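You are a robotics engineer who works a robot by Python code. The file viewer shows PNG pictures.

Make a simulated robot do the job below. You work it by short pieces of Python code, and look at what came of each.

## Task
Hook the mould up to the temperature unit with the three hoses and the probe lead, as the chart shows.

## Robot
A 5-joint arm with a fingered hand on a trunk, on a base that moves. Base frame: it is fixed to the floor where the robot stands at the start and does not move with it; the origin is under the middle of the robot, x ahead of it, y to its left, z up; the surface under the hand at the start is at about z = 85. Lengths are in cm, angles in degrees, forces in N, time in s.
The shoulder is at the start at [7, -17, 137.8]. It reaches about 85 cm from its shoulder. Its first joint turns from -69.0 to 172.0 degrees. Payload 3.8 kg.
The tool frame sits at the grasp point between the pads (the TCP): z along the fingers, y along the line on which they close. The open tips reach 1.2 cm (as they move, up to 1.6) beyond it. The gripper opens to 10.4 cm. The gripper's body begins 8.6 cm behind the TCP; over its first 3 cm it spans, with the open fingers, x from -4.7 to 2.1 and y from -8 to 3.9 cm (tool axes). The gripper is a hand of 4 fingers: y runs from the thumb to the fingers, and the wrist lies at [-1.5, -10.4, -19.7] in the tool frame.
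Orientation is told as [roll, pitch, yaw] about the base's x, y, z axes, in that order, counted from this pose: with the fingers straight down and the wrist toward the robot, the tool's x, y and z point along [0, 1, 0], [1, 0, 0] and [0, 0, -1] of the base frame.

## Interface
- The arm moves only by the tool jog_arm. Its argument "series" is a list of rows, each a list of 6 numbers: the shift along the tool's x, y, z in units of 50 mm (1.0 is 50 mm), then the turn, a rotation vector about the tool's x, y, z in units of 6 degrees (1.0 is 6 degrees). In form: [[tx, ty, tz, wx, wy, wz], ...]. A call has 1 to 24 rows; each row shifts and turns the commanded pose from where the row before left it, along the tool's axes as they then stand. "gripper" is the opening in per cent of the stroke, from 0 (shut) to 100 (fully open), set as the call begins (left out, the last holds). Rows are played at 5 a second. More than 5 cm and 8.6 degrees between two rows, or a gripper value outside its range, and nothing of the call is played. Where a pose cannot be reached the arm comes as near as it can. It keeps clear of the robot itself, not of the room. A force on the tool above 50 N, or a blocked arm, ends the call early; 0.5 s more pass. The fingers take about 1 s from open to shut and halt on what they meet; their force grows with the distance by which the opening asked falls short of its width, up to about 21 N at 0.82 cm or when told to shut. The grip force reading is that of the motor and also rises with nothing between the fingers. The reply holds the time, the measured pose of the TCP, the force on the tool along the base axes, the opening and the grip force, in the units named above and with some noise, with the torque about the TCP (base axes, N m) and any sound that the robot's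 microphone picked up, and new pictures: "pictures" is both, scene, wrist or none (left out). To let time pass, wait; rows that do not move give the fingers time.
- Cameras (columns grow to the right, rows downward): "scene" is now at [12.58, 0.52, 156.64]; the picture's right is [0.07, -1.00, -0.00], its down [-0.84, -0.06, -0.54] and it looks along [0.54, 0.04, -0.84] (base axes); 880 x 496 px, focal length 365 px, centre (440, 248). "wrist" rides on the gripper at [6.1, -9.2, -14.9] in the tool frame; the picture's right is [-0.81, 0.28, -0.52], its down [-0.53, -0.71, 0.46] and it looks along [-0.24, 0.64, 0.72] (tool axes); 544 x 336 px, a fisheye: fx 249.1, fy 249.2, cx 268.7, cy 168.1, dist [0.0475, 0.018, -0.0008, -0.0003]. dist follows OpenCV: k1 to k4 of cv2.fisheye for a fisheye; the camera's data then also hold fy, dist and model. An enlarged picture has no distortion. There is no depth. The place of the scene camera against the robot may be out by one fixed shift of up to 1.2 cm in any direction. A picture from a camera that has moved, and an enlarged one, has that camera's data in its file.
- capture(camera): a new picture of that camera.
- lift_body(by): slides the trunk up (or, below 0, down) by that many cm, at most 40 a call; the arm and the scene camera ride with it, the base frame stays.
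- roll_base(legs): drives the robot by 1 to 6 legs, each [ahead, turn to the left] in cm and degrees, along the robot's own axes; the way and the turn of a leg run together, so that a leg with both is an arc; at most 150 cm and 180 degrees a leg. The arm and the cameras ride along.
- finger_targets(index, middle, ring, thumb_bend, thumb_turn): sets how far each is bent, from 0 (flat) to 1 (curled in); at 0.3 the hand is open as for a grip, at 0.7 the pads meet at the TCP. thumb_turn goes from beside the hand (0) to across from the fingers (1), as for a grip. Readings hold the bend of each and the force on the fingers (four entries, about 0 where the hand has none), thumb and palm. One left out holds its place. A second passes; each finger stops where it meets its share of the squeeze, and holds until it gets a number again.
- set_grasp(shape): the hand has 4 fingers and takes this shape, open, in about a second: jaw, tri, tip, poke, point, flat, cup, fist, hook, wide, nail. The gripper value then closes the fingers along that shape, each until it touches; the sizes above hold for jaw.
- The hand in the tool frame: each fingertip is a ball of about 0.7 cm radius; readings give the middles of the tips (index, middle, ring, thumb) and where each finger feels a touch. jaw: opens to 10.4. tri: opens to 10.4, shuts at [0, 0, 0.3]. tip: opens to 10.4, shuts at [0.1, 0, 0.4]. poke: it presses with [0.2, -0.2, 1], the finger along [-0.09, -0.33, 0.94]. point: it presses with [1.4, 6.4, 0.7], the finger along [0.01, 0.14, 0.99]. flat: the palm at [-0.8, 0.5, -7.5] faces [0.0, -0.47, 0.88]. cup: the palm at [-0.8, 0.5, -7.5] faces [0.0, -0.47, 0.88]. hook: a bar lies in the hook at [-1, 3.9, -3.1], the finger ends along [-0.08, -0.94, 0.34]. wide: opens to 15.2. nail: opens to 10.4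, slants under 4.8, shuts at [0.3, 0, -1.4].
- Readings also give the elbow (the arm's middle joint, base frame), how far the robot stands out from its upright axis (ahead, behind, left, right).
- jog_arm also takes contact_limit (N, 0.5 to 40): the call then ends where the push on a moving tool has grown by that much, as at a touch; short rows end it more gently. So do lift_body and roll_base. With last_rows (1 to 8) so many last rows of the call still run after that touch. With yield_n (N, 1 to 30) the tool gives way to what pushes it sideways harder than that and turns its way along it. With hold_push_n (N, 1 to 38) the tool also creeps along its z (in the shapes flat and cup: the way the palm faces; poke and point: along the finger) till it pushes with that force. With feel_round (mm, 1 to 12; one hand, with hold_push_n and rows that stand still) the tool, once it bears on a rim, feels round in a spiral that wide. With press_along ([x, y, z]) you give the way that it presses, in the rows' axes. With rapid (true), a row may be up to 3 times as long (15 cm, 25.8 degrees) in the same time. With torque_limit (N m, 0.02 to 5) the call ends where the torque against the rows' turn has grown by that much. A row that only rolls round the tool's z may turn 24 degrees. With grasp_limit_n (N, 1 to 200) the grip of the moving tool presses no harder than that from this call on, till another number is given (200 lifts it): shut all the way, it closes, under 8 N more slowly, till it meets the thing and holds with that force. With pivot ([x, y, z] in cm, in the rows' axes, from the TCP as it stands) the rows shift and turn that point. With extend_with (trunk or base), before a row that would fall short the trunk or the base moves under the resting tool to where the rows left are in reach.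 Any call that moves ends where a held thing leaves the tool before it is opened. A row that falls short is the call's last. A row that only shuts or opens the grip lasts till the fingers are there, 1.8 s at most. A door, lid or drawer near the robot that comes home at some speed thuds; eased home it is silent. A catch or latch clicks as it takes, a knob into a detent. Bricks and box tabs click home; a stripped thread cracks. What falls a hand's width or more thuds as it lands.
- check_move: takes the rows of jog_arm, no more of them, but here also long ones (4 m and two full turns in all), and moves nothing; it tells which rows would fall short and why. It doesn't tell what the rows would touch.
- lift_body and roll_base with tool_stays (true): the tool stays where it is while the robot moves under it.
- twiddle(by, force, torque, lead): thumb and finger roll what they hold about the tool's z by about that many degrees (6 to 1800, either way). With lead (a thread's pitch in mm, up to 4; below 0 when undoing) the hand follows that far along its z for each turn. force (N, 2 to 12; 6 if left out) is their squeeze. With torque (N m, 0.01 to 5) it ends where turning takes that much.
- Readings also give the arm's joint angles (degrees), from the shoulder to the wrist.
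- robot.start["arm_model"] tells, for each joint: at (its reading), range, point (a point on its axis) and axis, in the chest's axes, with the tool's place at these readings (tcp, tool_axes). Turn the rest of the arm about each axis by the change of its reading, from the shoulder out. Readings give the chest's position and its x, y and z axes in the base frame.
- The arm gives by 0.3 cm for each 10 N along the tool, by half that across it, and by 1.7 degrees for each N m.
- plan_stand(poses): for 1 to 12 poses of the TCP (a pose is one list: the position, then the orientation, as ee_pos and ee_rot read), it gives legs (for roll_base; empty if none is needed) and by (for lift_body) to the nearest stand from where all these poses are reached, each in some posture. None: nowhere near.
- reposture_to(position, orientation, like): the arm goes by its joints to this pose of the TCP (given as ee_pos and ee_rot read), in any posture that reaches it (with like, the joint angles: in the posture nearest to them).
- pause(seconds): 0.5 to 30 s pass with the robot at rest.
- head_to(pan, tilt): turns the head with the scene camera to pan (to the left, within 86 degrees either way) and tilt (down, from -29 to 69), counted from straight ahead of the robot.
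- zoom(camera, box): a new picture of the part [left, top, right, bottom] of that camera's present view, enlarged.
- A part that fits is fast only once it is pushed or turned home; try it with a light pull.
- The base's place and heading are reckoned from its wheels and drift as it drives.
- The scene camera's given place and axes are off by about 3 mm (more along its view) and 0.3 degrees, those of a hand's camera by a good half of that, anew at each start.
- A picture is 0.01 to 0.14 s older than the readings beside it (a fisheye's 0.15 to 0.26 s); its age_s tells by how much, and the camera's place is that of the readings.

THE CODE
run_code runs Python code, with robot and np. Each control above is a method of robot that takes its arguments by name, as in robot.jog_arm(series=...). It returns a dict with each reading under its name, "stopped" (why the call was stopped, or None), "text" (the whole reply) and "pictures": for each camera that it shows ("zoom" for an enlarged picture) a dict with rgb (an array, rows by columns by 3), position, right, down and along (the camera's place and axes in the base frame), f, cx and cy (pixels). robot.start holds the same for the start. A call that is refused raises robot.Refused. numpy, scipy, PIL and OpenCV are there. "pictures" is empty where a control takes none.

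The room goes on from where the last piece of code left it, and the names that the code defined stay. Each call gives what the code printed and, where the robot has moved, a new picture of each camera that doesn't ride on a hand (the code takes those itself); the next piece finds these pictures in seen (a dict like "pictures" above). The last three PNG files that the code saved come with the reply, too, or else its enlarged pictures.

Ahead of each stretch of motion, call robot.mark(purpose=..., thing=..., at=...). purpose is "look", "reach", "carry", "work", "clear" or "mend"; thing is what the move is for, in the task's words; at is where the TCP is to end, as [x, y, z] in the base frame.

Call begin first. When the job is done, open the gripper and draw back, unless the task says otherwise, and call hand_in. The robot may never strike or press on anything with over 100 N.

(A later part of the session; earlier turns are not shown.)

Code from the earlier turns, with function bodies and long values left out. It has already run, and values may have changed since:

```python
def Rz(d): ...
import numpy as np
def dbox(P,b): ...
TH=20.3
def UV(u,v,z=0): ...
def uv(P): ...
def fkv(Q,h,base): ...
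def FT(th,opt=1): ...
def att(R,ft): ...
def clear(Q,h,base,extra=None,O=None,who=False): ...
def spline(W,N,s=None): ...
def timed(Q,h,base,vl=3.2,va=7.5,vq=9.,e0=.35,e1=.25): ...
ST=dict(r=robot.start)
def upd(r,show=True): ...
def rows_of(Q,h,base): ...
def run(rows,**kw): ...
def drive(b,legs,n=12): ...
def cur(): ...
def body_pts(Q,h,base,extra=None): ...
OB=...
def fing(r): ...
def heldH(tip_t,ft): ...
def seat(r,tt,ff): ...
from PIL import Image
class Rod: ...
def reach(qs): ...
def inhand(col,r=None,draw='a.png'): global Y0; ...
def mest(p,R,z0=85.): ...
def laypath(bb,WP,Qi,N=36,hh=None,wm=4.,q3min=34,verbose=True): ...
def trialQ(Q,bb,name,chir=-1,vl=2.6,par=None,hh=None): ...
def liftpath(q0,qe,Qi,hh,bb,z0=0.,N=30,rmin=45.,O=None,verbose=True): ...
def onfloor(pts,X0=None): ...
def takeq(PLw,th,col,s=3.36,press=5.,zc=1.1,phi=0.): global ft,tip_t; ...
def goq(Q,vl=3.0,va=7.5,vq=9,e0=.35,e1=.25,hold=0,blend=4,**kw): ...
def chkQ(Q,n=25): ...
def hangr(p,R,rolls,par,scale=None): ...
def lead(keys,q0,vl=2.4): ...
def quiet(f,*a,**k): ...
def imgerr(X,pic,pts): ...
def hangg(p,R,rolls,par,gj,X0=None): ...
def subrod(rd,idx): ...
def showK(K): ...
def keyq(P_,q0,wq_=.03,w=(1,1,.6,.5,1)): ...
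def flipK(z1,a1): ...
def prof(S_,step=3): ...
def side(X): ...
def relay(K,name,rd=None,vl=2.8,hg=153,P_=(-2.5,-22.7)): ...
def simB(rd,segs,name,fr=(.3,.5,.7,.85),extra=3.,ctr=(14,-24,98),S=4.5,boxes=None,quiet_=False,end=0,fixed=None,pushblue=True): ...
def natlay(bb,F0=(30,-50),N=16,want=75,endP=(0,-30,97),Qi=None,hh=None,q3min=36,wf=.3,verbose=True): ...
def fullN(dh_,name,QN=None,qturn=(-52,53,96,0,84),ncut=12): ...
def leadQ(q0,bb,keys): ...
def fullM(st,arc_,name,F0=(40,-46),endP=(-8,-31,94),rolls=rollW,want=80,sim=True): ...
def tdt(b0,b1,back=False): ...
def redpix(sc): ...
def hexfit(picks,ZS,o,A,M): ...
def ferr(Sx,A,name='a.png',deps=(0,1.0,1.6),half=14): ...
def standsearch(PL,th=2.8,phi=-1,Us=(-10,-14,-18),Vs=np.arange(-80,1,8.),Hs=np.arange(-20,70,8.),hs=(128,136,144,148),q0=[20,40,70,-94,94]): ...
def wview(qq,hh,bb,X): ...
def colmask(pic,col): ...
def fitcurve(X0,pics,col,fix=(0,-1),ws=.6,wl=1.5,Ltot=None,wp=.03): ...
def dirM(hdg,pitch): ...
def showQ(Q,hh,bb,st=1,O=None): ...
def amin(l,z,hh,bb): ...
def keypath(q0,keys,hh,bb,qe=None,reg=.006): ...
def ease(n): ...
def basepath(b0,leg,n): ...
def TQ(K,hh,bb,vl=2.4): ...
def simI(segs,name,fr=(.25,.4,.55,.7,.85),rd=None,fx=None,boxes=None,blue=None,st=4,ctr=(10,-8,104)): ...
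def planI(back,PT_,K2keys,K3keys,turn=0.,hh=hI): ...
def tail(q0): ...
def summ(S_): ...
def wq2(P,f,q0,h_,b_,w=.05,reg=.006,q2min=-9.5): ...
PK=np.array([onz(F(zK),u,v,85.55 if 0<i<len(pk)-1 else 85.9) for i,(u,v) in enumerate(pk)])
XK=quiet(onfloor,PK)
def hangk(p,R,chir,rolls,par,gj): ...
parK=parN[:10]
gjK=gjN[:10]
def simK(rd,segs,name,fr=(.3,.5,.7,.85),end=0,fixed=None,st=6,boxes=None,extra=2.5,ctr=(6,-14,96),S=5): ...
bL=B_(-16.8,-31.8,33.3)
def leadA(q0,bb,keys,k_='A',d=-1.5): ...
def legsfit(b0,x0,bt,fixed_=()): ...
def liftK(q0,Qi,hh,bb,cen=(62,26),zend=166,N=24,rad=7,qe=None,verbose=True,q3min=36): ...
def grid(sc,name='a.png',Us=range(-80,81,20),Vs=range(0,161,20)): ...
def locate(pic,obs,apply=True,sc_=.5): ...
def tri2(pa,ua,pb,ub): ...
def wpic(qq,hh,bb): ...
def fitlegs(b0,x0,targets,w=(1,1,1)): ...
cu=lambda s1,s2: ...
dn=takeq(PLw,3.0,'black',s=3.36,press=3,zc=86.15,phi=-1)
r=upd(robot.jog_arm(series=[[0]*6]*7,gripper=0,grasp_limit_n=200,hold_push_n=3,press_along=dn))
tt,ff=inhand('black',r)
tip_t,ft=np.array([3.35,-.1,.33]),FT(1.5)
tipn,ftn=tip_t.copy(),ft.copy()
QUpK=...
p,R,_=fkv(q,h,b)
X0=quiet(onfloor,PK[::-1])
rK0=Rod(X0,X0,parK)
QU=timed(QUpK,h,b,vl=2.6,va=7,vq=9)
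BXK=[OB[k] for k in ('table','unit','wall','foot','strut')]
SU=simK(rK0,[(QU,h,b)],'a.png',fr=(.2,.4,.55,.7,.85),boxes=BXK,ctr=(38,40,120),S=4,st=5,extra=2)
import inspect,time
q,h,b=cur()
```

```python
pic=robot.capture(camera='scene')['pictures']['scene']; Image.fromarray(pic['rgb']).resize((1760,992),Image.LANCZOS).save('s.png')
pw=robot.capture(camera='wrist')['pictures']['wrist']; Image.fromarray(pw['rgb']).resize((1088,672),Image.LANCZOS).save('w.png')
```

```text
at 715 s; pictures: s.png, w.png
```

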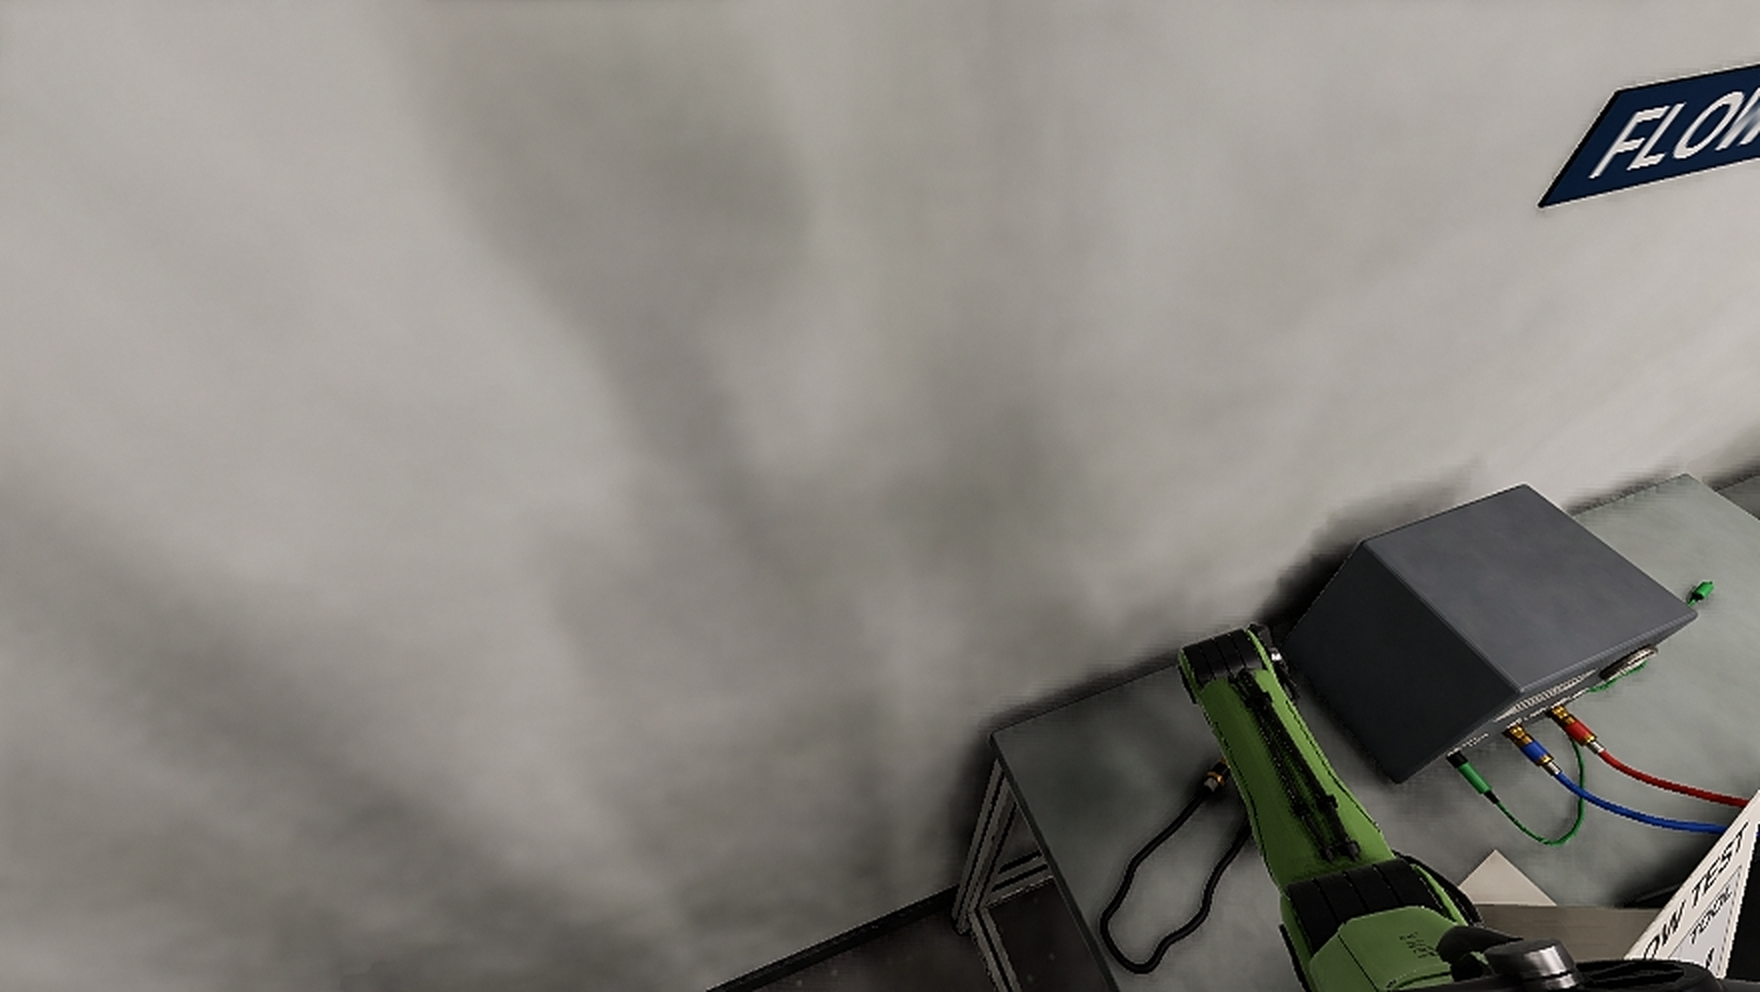

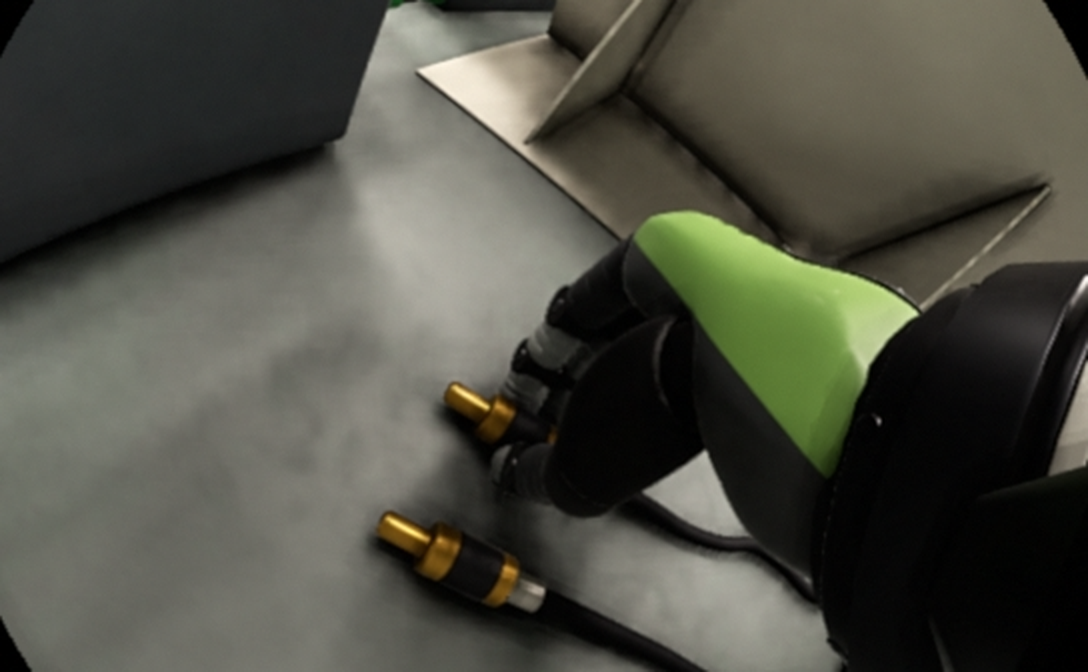

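```python
cands={}
for nm,(Qi,cen,rad,zend,qe) in {'a':([[-10,40,90,-70,130],[-30,55,105,-10,125],[-20,70,95,35,140],[22,94,48,35,158]],(58,27),6,164,[25,95,45,30,158]),
 'b':([[-10,40,90,-70,130],[-30,55,110,-10,125],[-10,70,100,25,140],[22,94,48,35,158]],(56,28),7,163,[25,95,45,30,158])}.items():
    print(nm); cands[nm]=liftK(q,Qi,h,b,cen=cen,rad=rad,zend=zend,qe=qe)
    print([min((v[0],k) for k,v in clear(x,h,b,heldH(tipn,ftn),who=True).items()) for x in cands[nm][1:12]])
```

```text
a
cost 52 my 1.2 mz 2.7
   [ 10  27  55 -94 137] [62. 20.] 86.0 [-49.   1.  -1.] 0.2 0.0
   [ -5  32  79 -94 114] [60. 21.] 89.0 [-19.  -5.  -1.] 0.4 0.0
   [-21  39  96 -80 102] [59. 21.] 92.0 [10. -2. -0.] 0.6 0.0
   [-34  47 102 -56 101] [60. 22.] 93.0 [33.  7.  0.] 0.7 -0.0
   [-44  58 101 -27 108] [62. 24.] 96.0 [51. 20.  2.] 0.8 -0.0
   [-49  69  95   5 119] [64. 27.] 100.0 [63. 36. 10.] 0.9 -0.2
   [-50  75  85  39 132] [64. 29.] 106.0 [62. 55. 26.] 0.9 -0.4
   [-44  78  77  69 143] [63. 30.] 116.0 [49. 72. 54.] 0.4 -0.6
   [-33  81  73  92 152] [63. 29.] 127.0 [16. 85. 77.] -0.1 -0.2
   [-16  85  71 106 160] [64. 28.] 138.0 [-142.   84.  -86.] 0.0 0.4
   [  4  89  68 109 165] [64. 27.] 149.0 [-174.   71.  -53.] 0.9 1.2
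   [ 20  92  63  95 166] [67. 24.] 160.0 [175.  55. -61.] 1.2 2.2
   [ 26  92  62  82 166] [70. 21.] 165.0 [171.  51. -73.] 0.8 2.7
[(1.5, 'table'), (1.2, 'chart'), (2.2, 'chart'), (3.0, 'chart'), (3.4, 'chart'), (3.5, 'chart'), (3.7, 'chart'), (3.5, 'chart'), (3.2, 'chart'), (2.8, 'chart'), (2.9, 'chart')]
b
cost 62 my 1.4 mz 2.7
   [ 10  27  55 -94 137] [62. 20.] 86.0 [-49.   1.  -1.] 0.2 0.0
   [ -6  32  80 -96 115] [59. 21.] 90.0 [-20.  -6.  -2.] 0.4 0.0
   [-22  39  97 -81 104] [58. 21.] 92.0 [ 9. -2. -0.] 0.6 0.0
   [-37  49 104 -53 104] [60. 23.] 94.0 [34.  9.  1.] 0.7 -0.0
   [-47  62 101 -19 112] [62. 25.] 97.0 [54. 24.  5.] 0.8 -0.1
   [-52  73  93  17 124] [63. 29.] 102.0 [64. 42. 17.] 0.9 -0.3
   [-51  78  83  54 137] [63. 31.] 110.0 [58. 63. 41.] 0.7 -0.6
   [-42  81  77  83 147] [62. 31.] 122.0 [34. 78. 82.] 0.1 -0.5
   [-26  84  75 102 156] [63. 31.] 134.0 [-58.  87. -10.] -0.2 0.0
   [ -5  88  74 109 164] [64. 29.] 145.0 [-163.   78.  -58.] 0.5 0.8
   [ 14  91  69 106 166] [64. 27.] 155.0 [-178.   61.  -50.] 1.4 1.7
   [ 24  91  63  89 166] [68. 23.] 162.0 [175.  52. -68.] 1.0 2.6
   [ 27  89  62  77 166] [71. 20.] 165.0 [173.  52. -80.] 0.5 2.7
[(1.5, 'table'), (1.2, 'chart'), (2.1, 'chart'), (3.0, 'chart'), (3.6, 'chart'), (3.7, 'chart'), (3.6, 'chart'), (3.4, 'chart'), (2.8, 'chart'), (2.8, 'chart'), (3.3, 'chart')]
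at 715 s; pictures: none, as the robot has not moved
```

```python
for x in cands['a'][:10]:
    P,r,_,_=body_pts(x,h,b,heldH(tipn,ftn)); D=dbox(P,OB['chart'])-r; i=D.argmin(); print(x.round(0),i,uv(P[i]).round(1),P[i,2].round(1),r[i],D[i].round(1))
pic=robot.capture(camera='scene')['pictures']['scene']
c,Rr,hs=OB['chart']
print([ (uv(c+Rr@(hs*[0,sy,sz])).round(1),round((c+Rr@(hs*[0,sy,sz]))[2],1)) for sy in(-1,1) for sz in (-1,1)])
```

```text
[ 10.  27.  55. -94. 137.] 27 [49.2 39.4] 118.2 6.0 6.0
[  2.  29.  68. -96. 125.] 27 [44.9 39.1] 118.0 6.0 2.7
[ -5.  32.  79. -94. 114.] 27 [40.8 38.4] 118.6 6.0 1.2
[-13.  35.  89. -89. 107.] 26 [42.1 36.1] 118.0 4.8 2.2
[-21.  39.  96. -80. 102.] 25 [44.  34.5] 117.6 4.4 3.0
[-28.  43. 100. -69. 101.] 25 [41.1 33.8] 119.3 4.4 3.4
[-34.  47. 102. -56. 101.] 24 [43.9 32.2] 118.3 4.3 3.5
[-39.  53. 103. -42. 104.] 23 [46.9 30.3] 116.5 4.2 3.7
[-44.  58. 101. -27. 108.] 23 [45.7 28.3] 117.6 4.2 3.5
[-47.  64.  99. -11. 113.] 0 [49.2 25.4] 114.6 4.8 3.2
[(array([31.8, -4.2]), np.float64(85.4)), (array([46.6, -1.4]), np.float64(111.4)), (array([24.1, 37.1]), np.float64(85.4)), (array([38.8, 39.9]), np.float64(111.4))]
at 715 s; pictures: none, as the robot has not moved
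```

```python
src=inspect.getsource(liftK).replace('def liftK(','def liftK2(').replace("mg=np.minimum(3,np.arange(N)*1.0-.2)[:,None,None]","mg=np.minimum(np.array([3,3,3.3,3,3]),np.arange(N)[:,None,None]*1.0+np.array([-.2,-.2,4,-.2,-.2]))").replace("2*np.sqrt((np.maximum(mg-D,0)**2)","3*np.sqrt((np.maximum(mg-D,0)**2)").replace(",.5*np.maximum(Q[:,2]-135,0)]",",.5*np.maximum(Q[:,2]-135,0),.3*np.maximum(Q[:,3]-88,0)]").replace(".1*(Q[-1]-qe)",".25*(Q[-1]-qe)")
exec(src)
QU=liftK2(q,[[-10,40,90,-70,130],[-30,55,105,-10,125],[-20,70,95,35,140],[22,94,48,35,158]],h,b,cen=(60,27),rad=7,zend=166,qe=[22,98,50,50,162])
print([min((v[0],k) for k,v in clear(x,h,b,heldH(tipn,ftn),who=True).items()) for x in QU[1:14]])
Qd=timed(QU,h,b,vl=2.6,va=7.5,vq=9); print(len(Qd))
rw=rows_of(Qd,h,b)
r=robot.check_move(series=[[float(x) for x in w] for w in rows_of(spline(list(QU),25),h,b)]); print(r['text'][:500])
t0=time.time(); rK1,o,M=simK(rK0,[(Qd,h,b)],'k.png',boxes=BXK,extra=3,ctr=(45,40,110),S=4); print(time.time()-t0)
print([ [uv(o[i][1][0][-1]).round(0).astype(int).tolist()+[int(o[i][1][0][-1][2])]] for i in range(0,len(o),3)])
```

```text
cost 67 my 1.1 mz 2.6
   [ 10  27  55 -94 137] [62. 20.] 86.0 [-49.   1.  -1.] 0.2 0.0
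   [   5   31   69 -103  110] [61. 20.] 91.0 [-25. -12.  -2.] 0.6 0.0
   [  -4   36   85 -100   92] [61. 19.] 94.0 [ -1. -16.  -1.] 0.9 0.0
   [-17  41  98 -82  89] [62. 20.] 95.0 [21. -7. -2.] 0.9 0.0
   [-30  47 103 -55  97] [64. 22.] 95.0 [37.  9. -2.] 0.9 0.0
   [-39  56 100 -22 111] [66. 25.] 97.0 [50. 28.  2.] 0.8 -0.0
   [-44  65  93  12 126] [67. 28.] 102.0 [56. 48. 14.] 0.8 -0.2
   [-44  72  84  45 140] [67. 30.] 110.0 [50. 66. 38.] 0.7 -0.5
   [-37  77  78  73 150] [66. 31.] 121.0 [29. 79. 76.] 0.1 -0.4
   [-21  82  75  91 158] [67. 30.] 133.0 [-102.   89.  -43.] -0.0 0.0
   [  0  89  71  97 165] [69. 27.] 148.0 [175.  74. -52.] 0.7 0.9
   [ 18  95  62  81 166] [72. 20.] 162.0 [161.  58. -64.] 1.0 2.1
   [ 23  96  59  63 164] [74. 14.] 168.0 [154.  53. -79.] 0.5 2.6
[(2.4, 'table'), (4.0, 'chart'), (3.1, 'chart'), (2.5, 'chart'), (3.2, 'chart'), (4.1, 'chart'), (4.6, 'chart'), (5.0, 'chart'), (4.7, 'chart'), (4.2, 'chart'), (3.9, 'chart'), (3.3, 'chart'), (3.2, 'chart')]
52
would fall short: row 22 (row 22: the arm can't take that pose from this posture; short by 6.8 cm and 12.0 degrees; another posture of the arm reaches the last pose; with extend_with the robot looks for a place from which the rows are in reach)
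fingertips at the last pose, as now bent (base frame): [[56.3, 45.7, 168.9], [57.2, 45.4, 167.5], [55.5, 38.9, 165.7], [54.5, 45.7, 166.7]]
t1.2 [38. 37. 92.] pitch 0.6..2.3 yaw 0.2..1.0 pull 0.2
t2.4 [39. 37. 95.] pitch 1.6..2.5 yaw 0.6..1.3 pull 0.2
t3.6 [44. 41. 97.] pitch 0.7..1.9 yaw 0.3..1.4 pull 0.2
t4.8 [ 45.  46. 105.] pitch 0.4..0.8 yaw -0.1..0.6 pull 0.4
t6.0 [ 44.  48. 120.] pitch -0.5..0.5 yaw -0.5..0.2 pull 0.4
t7.2 [ 45.  47. 135.] pitch -0.6..0.6 yaw -0.8..0.9 pull 0.9
t8.4 [ 47.  44. 150.] pitch 0.1..1.5 yaw 0.3..1.8 pull 0.8
t9.6 [ 50.  36. 163.] pitch 0.5..1.7 yaw 1.3..3.0 pull 0.7
t10.8 [ 51.  31. 168.] pitch 0.1..0.9 yaw 2.0..3.4 pull 0.7
t12.0 [ 51.  31. 168.] pitch 0.2..0.8 yaw 2.1..3.3 pull 0.7
t13.2 [ 51.  31. 168.] pitch 0.2..0.7 yaw 2.1..3.2 pull 0.7
t13.2 [ 51.  31. 168.] pitch 0.2..0.7 yaw 2.1..3.2 pull 0.7
other plug [((52, 30, 124), 146), ((51, 31, 125), 136), ((51, 30, 125), 145), ((54, 28, 124), 136), ((55, 27, 124), -173), ((52, 29, 125), 144), ((52, 29, 124), 140), ((54, 29, 124), 120), ((52, 29, 125), 145), ((53, 29, 124), 141)]
knee [[56, 27, 145], [57, 26, 145], [56, 26, 145], [57, 26, 145], [57, 26, 145], [57, 26, 145], [56, 26, 145], [57, 26, 145], [57, 26, 145], [57, 26, 145]]
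17.75320792198181
[[[68, 19, 85]], [[68, 19, 85]], [[70, 20, 85]], [[71, 21, 85]], [[71, 22, 85]], [[71, 22, 85]], [[71, 22, 85]], [[74, 23, 85]], [[79, 25, 85]], [[81, 26, 85]], [[81, 26, 85]], [[81, 26, 85]], [[68, 31, 87]], [[68, 26, 95]], [[71, 26, 102]], [[72, 20, 109]], [[75, 16, 115]], [[77, 11, 118]], [[74, 14, 118]], [[78, 11, 118]], [[74, 13, 118]], [[78, 11, 118]], [[74, 13, 118]]]
at 715 s; pictures: scene, k.png
```

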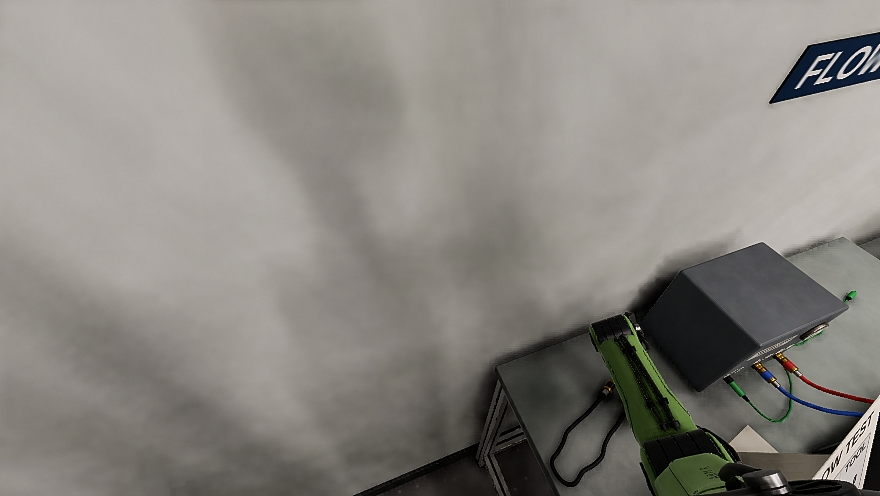

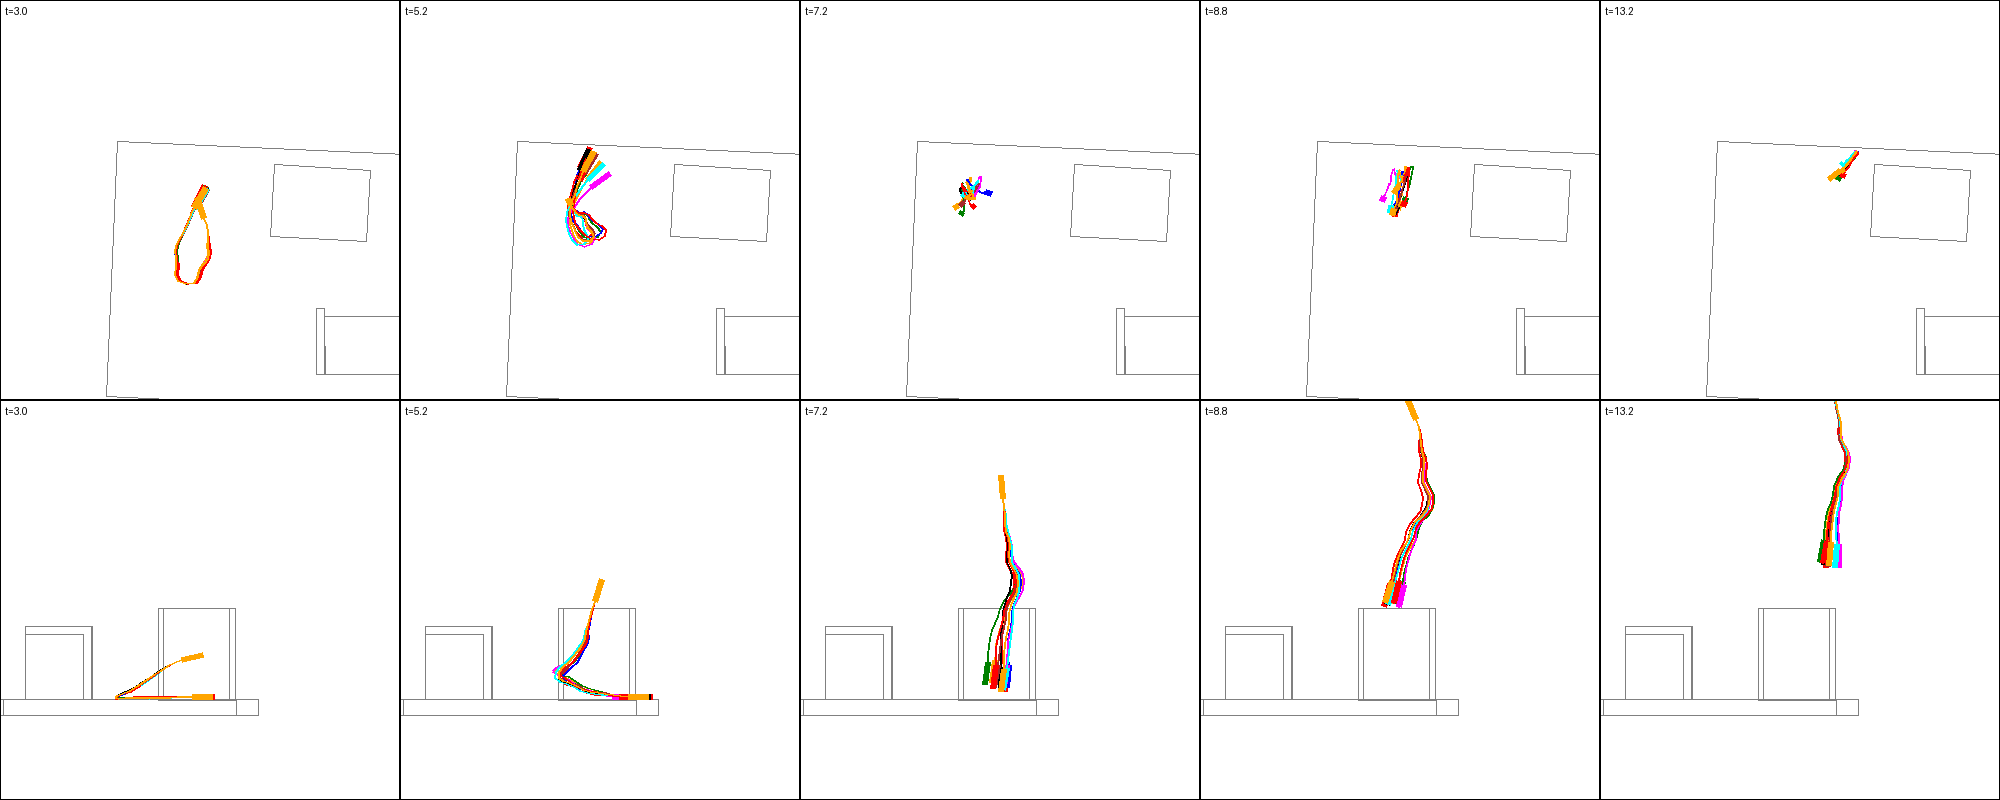

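```python
def chk(Qs):
    r=robot.check_move(series=[[float(x) for x in w] for w in rows_of(np.array(Qs),h,b)]); return r['text'].split('\n')[0][:260]
print(QU[16:].round(0))
print(chk(QU))
Qa=QU.copy(); Qa[:,4]=np.minimum(Qa[:,4],157); print('q5<=157',chk(Qa))
Qa=QU.copy(); Qa[:,3]=np.minimum(Qa[:,3],75); print('q4<=75',chk(Qa))
Qa=QU.copy(); Qa[:,1]=np.minimum(Qa[:,1],85); print('q2<=85',chk(Qa))
Qa=np.vstack([QU[:16:2],spline(list(QU[16:]),17)]); print('fine',chk(Qa)); print(Qa[8:].round(0))
```

```text
[[-37.  77.  78.  73. 150.]
 [-30.  79.  76.  84. 154.]
 [-21.  82.  75.  91. 158.]
 [-11.  86.  74.  96. 162.]
 [ -0.  89.  71.  97. 165.]
 [ 10.  93.  67.  93. 166.]
 [ 18.  95.  62.  81. 166.]
 [ 23.  96.  59.  63. 164.]]
would fall short: row 19 (row 19: the arm can't take that pose from this posture; short by 5.8 cm and 7.0 degrees; another posture of the arm reaches the last pose; with extend_with the robot looks for a place from which the rows are in reach)
q5<=157 would fall short: row 19 (row 19: the arm can't take that pose from this posture; short by 4.5 cm and 8.0 degrees; another posture of the arm reaches the last pose; with extend_with the robot looks for a place from which the rows are in reach)
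q4<=75 would fall short: row 19 (row 19: the arm can't take that pose from this posture; short by 6.2 cm and 6.0 degrees; another posture of the arm reaches the last pose; with extend_with the robot looks for a place from which the rows are in reach)
q2<=85 would fall short: row 19 (row 19: the arm can't take that pose from this posture; short by 4.6 cm and 5.0 degrees; another posture of the arm reaches the last pose; with extend_with the robot looks for a place from which the rows are in reach)
fine would fall short: row 7 (row 7: the arm can't take that pose from this posture; short by 6.5 cm and 19.0 degrees; another posture of the arm reaches the last pose; with extend_with the robot looks for a place from which the rows are in reach)
[[-37.  77.  78.  73. 150.]
 [-34.  78.  77.  78. 152.]
 [-31.  79.  76.  83. 154.]
 [-27.  80.  76.  87. 156.]
 [-23.  82.  75.  90. 158.]
 [-18.  83.  75.  93. 160.]
 [-13.  85.  74.  95. 161.]
 [ -8.  87.  73.  96. 163.]
 [ -2.  89.  72.  97. 164.]
 [  3.  90.  70.  96. 165.]
 [  8.  92.  67.  94. 166.]
 [ 12.  93.  65.  90. 166.]
 [ 16.  94.  63.  86. 166.]
 [ 18.  95.  62.  80. 166.]
 [ 20.  95.  61.  75. 165.]
 [ 21.  95.  60.  69. 165.]
 [ 23.  96.  59.  63. 164.]]
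at 715 s; pictures: scene
```

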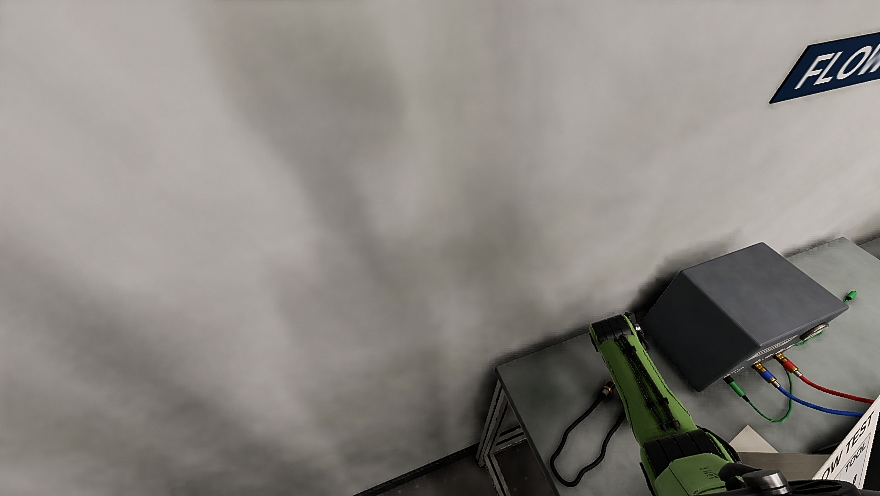

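```python
Qa=np.vstack([QU[0:13:2],QU[13:16],spline(list(QU[16:]),15)]); p_=fkv(Qa,h,b)[0]; print(len(Qa),np.linalg.norm(np.diff(p_,axis=0),axis=1).round(1)); print(chk(Qa))
Qa=np.vstack([QU[0:13:2],QU[13:16],spline(list(QU[16:21]),15)]); p_=fkv(Qa,h,b)[0]; print(len(Qa),np.linalg.norm(np.diff(p_,axis=0),axis=1).round(1)); print(chk(Qa))
print(robot.start['arm_model'])
```

```text
25 [5.  3.3 1.5 3.2 4.  5.7 3.8 4.5 5.2 5.7 3.1 3.2 3.5 3.8 3.9 4.  4.2 4.3 4.3 4.1 3.8 3.6 3.3 3.2]
every row is in reach
25 [5.  3.3 1.5 3.2 4.  5.7 3.8 4.5 5.2 5.7 1.6 1.6 1.7 1.7 1.8 1.9 2.  2.  2.  2.1 2.1 2.1 2.2 2.2]
every row is in reach
{'at': [-52.98, 98.99, 0.0, 127.55, 0.0, -37.53, 98.99], 'range': [[-66.0, 170.0], [-23.0, 147.0], [0.0, 0.0], [2.0, 144.0], [0.0, 0.0], [-115.0, 115.0], [-172.0, 172.0]], 'point': [[7.0, -10.01, 0.01], [7.0, -16.92, 0.01], [8.27, -26.98, 0.97], [13.02, -50.46, 0.85], [18.04, -47.32, -6.64], [25.78, -35.72, -19.95], [29.09, -35.72, -24.34]], 'axis': [[0.0, -1.0, 0.0003], [-0.6021, 0.0002, 0.7984], [0.0, 0.0, 0.0], [0.7886, 0.1565, 0.5946], [0.0, 0.0, 0.0], [0.7886, 0.1565, 0.5946], [0.6021, 0.0, -0.7984]], 'slides': [False, False, False, False, False, False, False], 'tcp': [36.23, -34.22, -39.67], 'tool_axes': [[-0.0002, 1.0, -0.0001], [1.0, 0.0002, 0.0003], [0.0003, -0.0001, -1.0]]}
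at 715 s; pictures: scene
```

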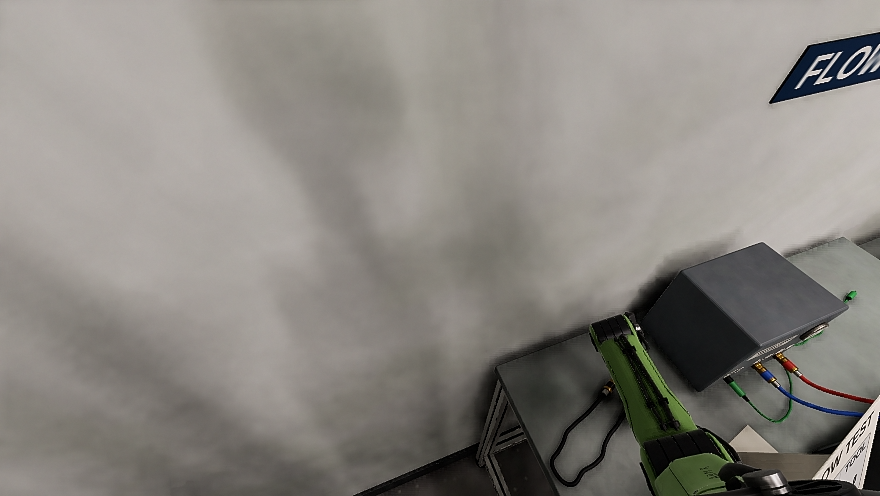

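```python
exec(src.replace('[3,3,3.3,3,3]','[3,3,2.5,3,3]').replace('1.2*my','1.6*my'))
QU=liftK2(q,[[-10,40,90,-70,130],[-30,55,105,-10,125],[-20,70,95,35,140],[22,94,48,35,158]],h,b,cen=(60,28),rad=6,zend=164,qe=[26,92,55,50,160])
print([min((v[0],k) for k,v in clear(x,h,b,heldH(tipn,ftn),who=True).items()) for x in QU[1:14]])
Qd=timed(QU,h,b,vl=2.6,va=7.,vq=9); print(len(Qd))
rK1,o,M=simK(rK0,[(Qd,h,b)],'k.png',boxes=BXK,extra=3,ctr=(45,40,110),S=4)
print([ uv(o[i][1][0][-1]).round(0).astype(int).tolist()+[int(o[i][1][0][-1][2])] for i in range(0,len(o),3)])
```

```text
cost 82 my 1.1 mz 2.8
   [ 10  27  55 -94 137] [62. 20.] 86.0 [-49.   1.  -1.] 0.2 0.0
   [  1  31  73 -99 107] [61. 21.] 90.0 [-19. -13.  -0.] 0.4 0.0
   [-11  35  90 -89  90] [60. 21.] 92.0 [ 10. -13.   2.] 0.6 -0.0
   [-25  41  99 -68  89] [61. 22.] 92.0 [31. -2.  1.] 0.6 -0.0
   [-35  48 101 -41  98] [63. 24.] 94.0 [44. 15.  0.] 0.7 -0.0
   [-43  57  98 -10 113] [65. 27.] 97.0 [54. 34.  5.] 0.8 -0.1
   [-46  67  91  21 128] [66. 29.] 103.0 [56. 52. 19.] 0.8 -0.3
   [-44  72  83  52 141] [65. 31.] 111.0 [45. 69. 47.] 0.5 -0.5
   [-36  77  78  78 150] [65. 31.] 122.0 [20. 81. 89.] 0.0 -0.4
   [-20  82  77  93 158] [67. 31.] 134.0 [-117.   87.  -61.] -0.1 0.1
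   [  2  87  74  98 165] [68. 29.] 148.0 [-174.   72.  -58.] 0.7 1.2
   [ 21  91  66  81 166] [72. 23.] 161.0 [172.  56. -70.] 0.9 2.4
   [ 26  90  64  64 163] [75. 17.] 166.0 [166.  51. -85.] 0.2 2.8
[(1.5, 'table'), (2.4, 'chart'), (1.6, 'chart'), (2.2, 'chart'), (2.8, 'chart'), (3.0, 'chart'), (3.3, 'chart'), (3.0, 'chart'), (2.8, 'chart'), (2.6, 'chart'), (2.5, 'chart'), (2.4, 'chart'), (2.7, 'chart')]
53
t1.2 [38. 39. 89.] pitch 0.5..1.8 yaw 0.1..1.2 pull 0.2
t2.4 [38. 39. 92.] pitch 1.4..2.0 yaw 0.8..1.3 pull 0.2
t3.6 [41. 42. 94.] pitch 0.9..1.7 yaw 0.8..1.5 pull 0.2
t4.8 [ 44.  46. 103.] pitch 0.4..1.0 yaw 0.0..1.2 pull 0.4
t6.0 [ 43.  49. 117.] pitch -0.3..0.8 yaw -0.5..0.4 pull 0.4
t7.2 [ 44.  48. 132.] pitch -0.8..0.3 yaw -1.0..0.6 pull 0.8
t8.4 [ 46.  46. 147.] pitch -0.8..1.1 yaw 0.0..1.7 pull 0.8
t9.6 [ 49.  41. 161.] pitch 0.3..1.5 yaw 1.2..2.9 pull 0.8
t10.8 [ 52.  34. 166.] pitch -0.0..0.8 yaw 2.1..3.6 pull 0.7
t12.0 [ 52.  34. 166.] pitch -0.0..0.5 yaw 2.3..3.4 pull 0.7
t13.2 [ 52.  34. 166.] pitch 0.0..0.4 yaw 2.4..3.2 pull 0.7
t13.4 [ 52.  34. 166.] pitch 0.1..0.4 yaw 2.4..3.2 pull 0.7
other plug [((53, 33, 123), 153), ((54, 34, 124), 128), ((54, 32, 123), 149), ((56, 31, 123), -193), ((56, 31, 123), -168), ((54, 33, 123), 153), ((54, 33, 123), 145), ((55, 33, 123), 143), ((53, 32, 123), 153), ((54, 33, 123), 136)]
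knee [[58, 31, 144], [59, 29, 144], [59, 29, 144], [59, 30, 144], [59, 30, 144], [59, 30, 144], [58, 30, 144], [59, 30, 144], [58, 29, 144], [58, 29, 144]]
[[68, 19, 85], [68, 19, 85], [69, 20, 85], [70, 21, 85], [70, 21, 85], [70, 22, 85], [70, 22, 85], [71, 22, 85], [76, 23, 85], [78, 24, 85], [79, 24, 85], [79, 24, 85], [76, 25, 86], [58, 34, 93], [78, 23, 101], [63, 29, 107], [82, 17, 113], [71, 19, 116], [79, 14, 117], [76, 18, 117], [78, 14, 117], [77, 17, 116], [78, 15, 117]]
at 715 s; pictures: k.png
```

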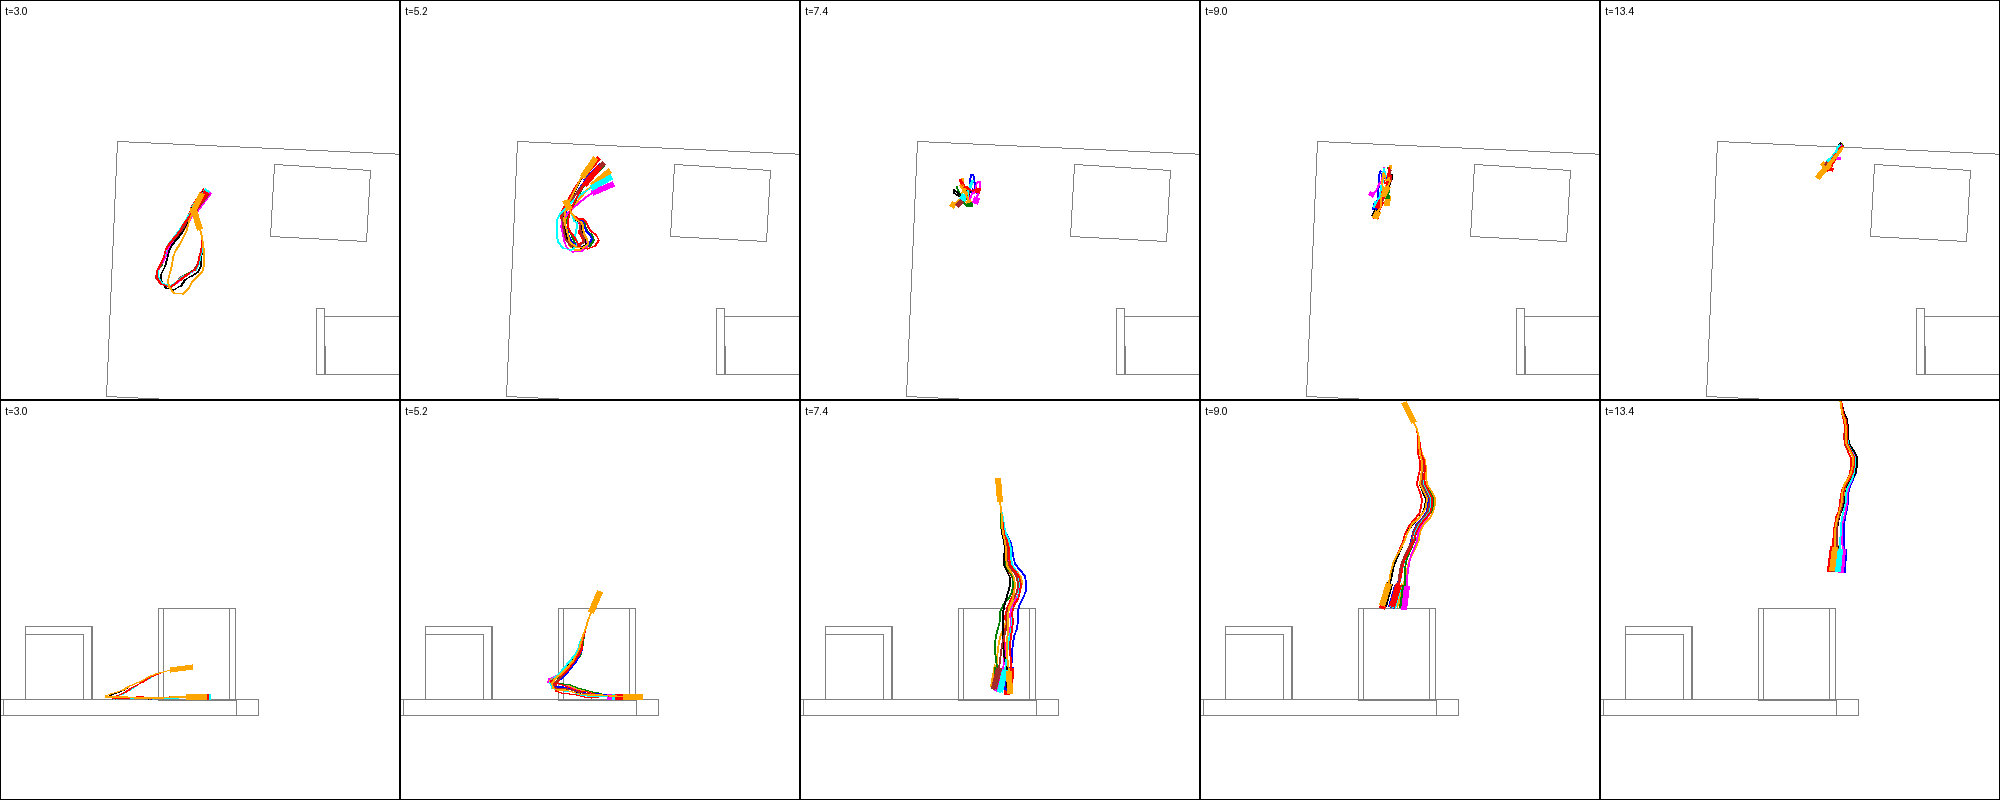

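```python
QUb=QU.copy()
exec(src.replace('[3,3,3.3,3,3]','[3,3,3.0,3,3]').replace('1.2*my','1.5*my'))
QU=liftK2(q,list(QUb[3::4]),h,b,cen=(60,28),rad=6,zend=164,qe=[22,100,58,55,160],verbose=False)
cl=[min((v[0],k) for k,v in clear(x,h,b,heldH(tipn,ftn),who=True).items()) for x in QU[1:14]]; print(cl); pe=fkv(QU[-1],h,b)[0]; print(QU[-1].round(0),uv(pe),pe[2])
Qd=timed(QU,h,b,vl=2.6,va=7.,vq=9); print(len(Qd)); rwU=rows_of(Qd,h,b)
assert min(c[0] for c in cl[1:])>1.9 and uv(pe)[0]<77
robot.mark(purpose='carry',thing='black hose',at=[float(x) for x in pe])
r=run(rwU[:18],pictures='wrist'); print(r['stopped'],cur()[0].round(1),Qd[18].round(1),r['force'] if 'force' in r else '',r.get('sound'))
Image.fromarray(r['pictures']['wrist']['rgb']).resize((1088,672),Image.LANCZOS).save('w.png'); print(np.round(r['fingertips'],2))
```

```text
cost 85 my 1.1 mz 2.5
[(2.1, 'table'), (3.9, 'chart'), (2.8, 'chart'), (2.1, 'chart'), (2.7, 'chart'), (3.7, 'chart'), (4.3, 'chart'), (4.8, 'chart'), (4.5, 'chart'), (4.3, 'chart'), (3.8, 'chart'), (3.3, 'chart'), (2.9, 'chart')]
[ 21.  96.  68.  73. 164.] [73.46 22.42] 164.1088040115667
51
t 719.7 stop None pos [42.03, 51.47, 96.63] rot [30.8, 7.2, -43.0] F [-0.9, -0.1, -1.5] gap 0.94 gf 21.5 q [-41.2  54.9 104.  -30.7 120.6] base [-2.08 83.37 16.46] h 147.45
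    ['touch: [[1.02, 0.77, 0.29], [-0.93, 0.72, 0.37], -, [0.06, -1.03, 0.26]]', "joints allow a turn about the tool's z of: [0.0, 0.0]"]
None [-41.2  54.9 104.  -30.7 120.6] [-41.1  54.8 104.2 -31.1 120.5] [-0.9, -0.1, -1.5] None
[[ 1.01  1.16  0.43]
 [-0.81  1.18  0.43]
 [-2.55 -0.42 -6.62]
 [ 0.   -1.5   0.32]]
at 720 s; pictures: scene, w.png
```

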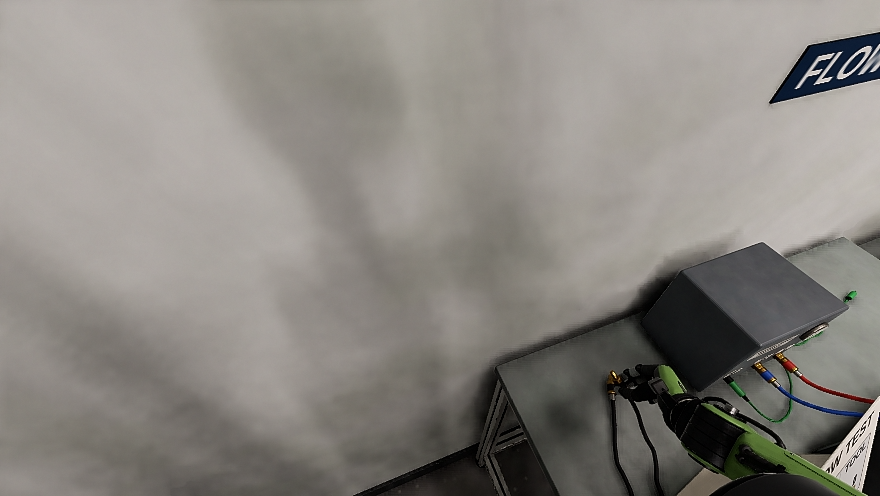

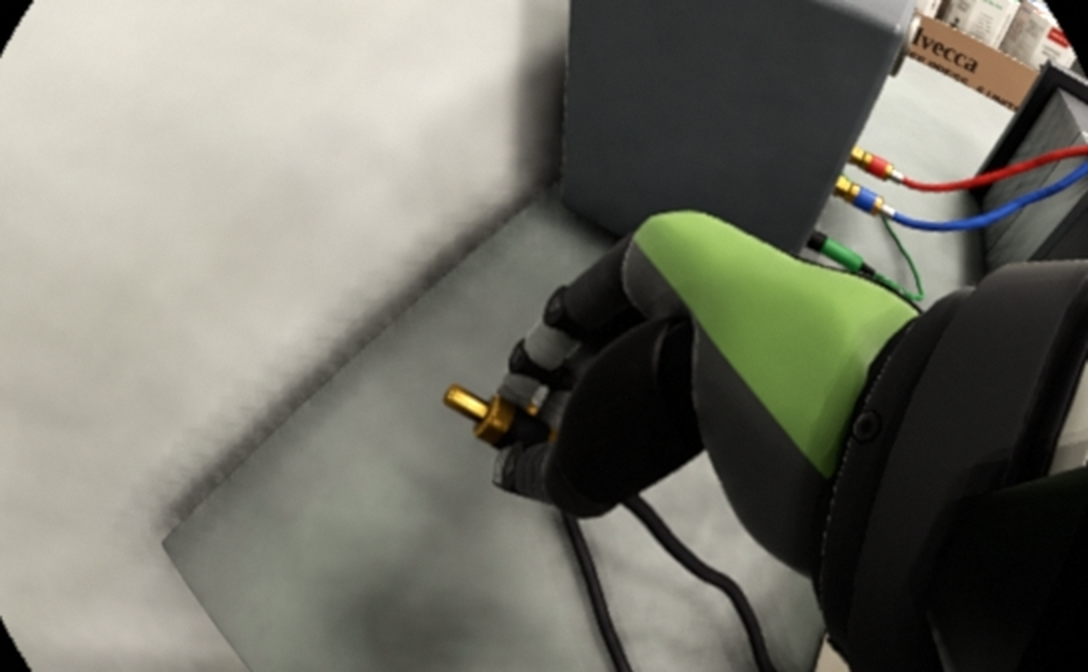

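```python
r=goq(Qd[18:],vl=2.6,va=7,vq=9,e1=.2,hold=2,pictures='wrist')
Image.fromarray(r['pictures']['wrist']['rgb']).resize((1088,672),Image.LANCZOS).save('w.png'); print(np.round(r['fingertips'],2))
```

```text
t 723.7 stop None pos [41.35, 56.56, 132.03] rot [95.4, 3.2, 38.7] F [-0.7, 0.2, -0.4] gap 1.08 gf 21.3 q [-24.4  81.6  76.3  91.1 160.1] base [-1.98 83.32 16.46] h 147.47
    ['touch: [[0.79, 0.79, 0.28], [-1.05, 0.7, 0.34], -, [0.01, -0.98, 0.29]]', "joints allow a turn about the tool's z of: [0.0, 0.0]"]
t 728.1 stop None pos [51.27, 52.83, 164.27] rot [74.2, -33.6, 17.1] F [0.4, -0.4, -1.1] gap 1.08 gf 21.0 q [ 20.8  95.7  68.4  72.7 163.8] base [-1.98 83.29 16.46] h 147.48
    ['mean force: [0.15, 0.17, -1.03]', 'touch: [[0.81, 0.75, 0.33], [-1.03, 0.7, 0.26], -, [-0.07, -1.04, 0.37]]', "joints allow a turn about the tool's z of: [0.0, 0.0]"]
[[ 0.72  1.2   0.28]
 [-0.97  1.14  0.31]
 [-2.55 -0.42 -6.62]
 [-0.14 -1.48  0.25]]
at 728 s; pictures: scene, w.png
```

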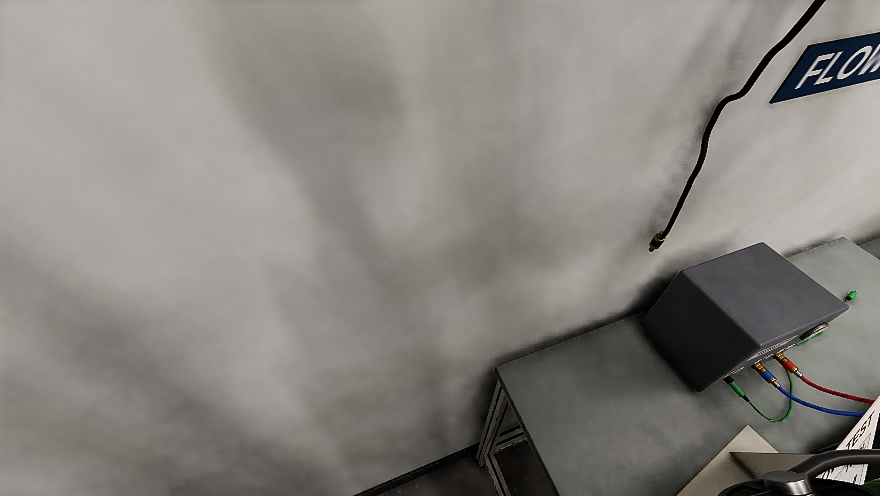

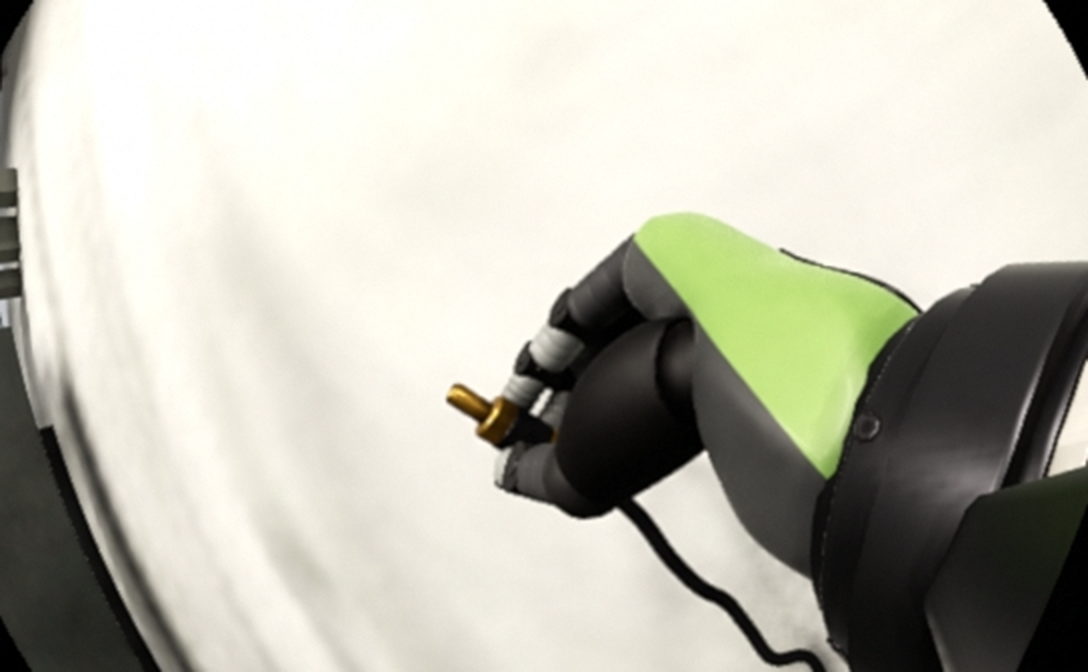

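```python
q,h,b=cur(); print(uv(b),b[2]-20.3)
p0,R_,_=fkv(q,h,b)
pic=seen['scene']; d=np.array(pic['along'])+np.array(pic['right'])*(652-pic['cx'])/pic['f']+np.array(pic['down'])*(251-pic['cy'])/pic['f']; c=np.array(pic['position'])
for t in (50,55,60,65,70): P=c+d/np.linalg.norm(d)*t; print(t,(P-np.array(ST['r']['ee_pos'])).round(1),P[2].round(1))
x0=[-26,11,-43,90,-58,0,-22,-77]
uL=uv(bL); print(uL,bL[2]-20.3)
legs=fitlegs(b,x0,[((14.4,76,0),np.array([.3,1,.3])),((-13,49,90),np.array([1,.1,.5])),((-13,-8,90),np.array([1,.05,.3])),((uL[0],uL[1],bL[2]-20.3),np.array([3,3,3]))])
print(legs.round(1)); Pb=drive(b,legs,6)
for x in Pb[::2]:
    pp=fkv(q,h,x)[0]; print(uv(x).round(0),round(x[2]-20.3),'hand',uv(pp).round(0),'leg',np.hypot(*(uv(x)-[23,38])).round(0),'pipe',np.hypot(*(uv(x)-[33.5,110])).round(0))
```

```text
[40.24 73.99] -10.768270950852799
50 [ -9.3   9.8 -29. ] 135.3
55 [ -6.2   7.5 -32.2] 132.0
60 [ -3.2   5.2 -35.5] 128.8
65 [ -0.1   2.9 -38.7] 125.5
70 [  2.9   0.6 -42. ] 122.3
[-16.8 -31.8] 33.3
[[-24.3  13.3]
 [-50.9  85.8]
 [-84.9  -6. ]
 [ 12.3 -49. ]]
[40. 74.] -11 hand [74. 22.] leg 40.0 pipe 37.0
[32. 75.] -6 hand [70. 26.] leg 38.0 pipe 35.0
[24. 76.] -2 hand [65. 30.] leg 38.0 pipe 35.0
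[16. 76.] 3 hand [60. 33.] leg 38.0 pipe 38.0
[ 0. 71.] 31 hand [59. 55.] leg 40.0 pipe 51.0
[-12.  59.] 60 hand [48. 73.] leg 41.0 pipe 68.0
[-16.  43.] 88 hand [29. 84.] leg 40.0 pipe 84.0
[-18.  14.] 86 hand [29. 54.] leg 47.0 pipe 108.0
[-20. -14.] 84 hand [28. 24.] leg 67.0 pipe 135.0
[-23. -42.] 82 hand [26. -6.] leg 92.0 pipe 162.0
[-22. -38.] 66 hand [ 36. -17.] leg 88.0 pipe 158.0
[-20. -34.] 50 hand [ 41. -31.] leg 84.0 pipe 154.0
[-17. -32.] 33 hand [ 43. -46.] leg 80.0 pipe 150.0
at 728 s; pictures: none, as the robot has not moved
```

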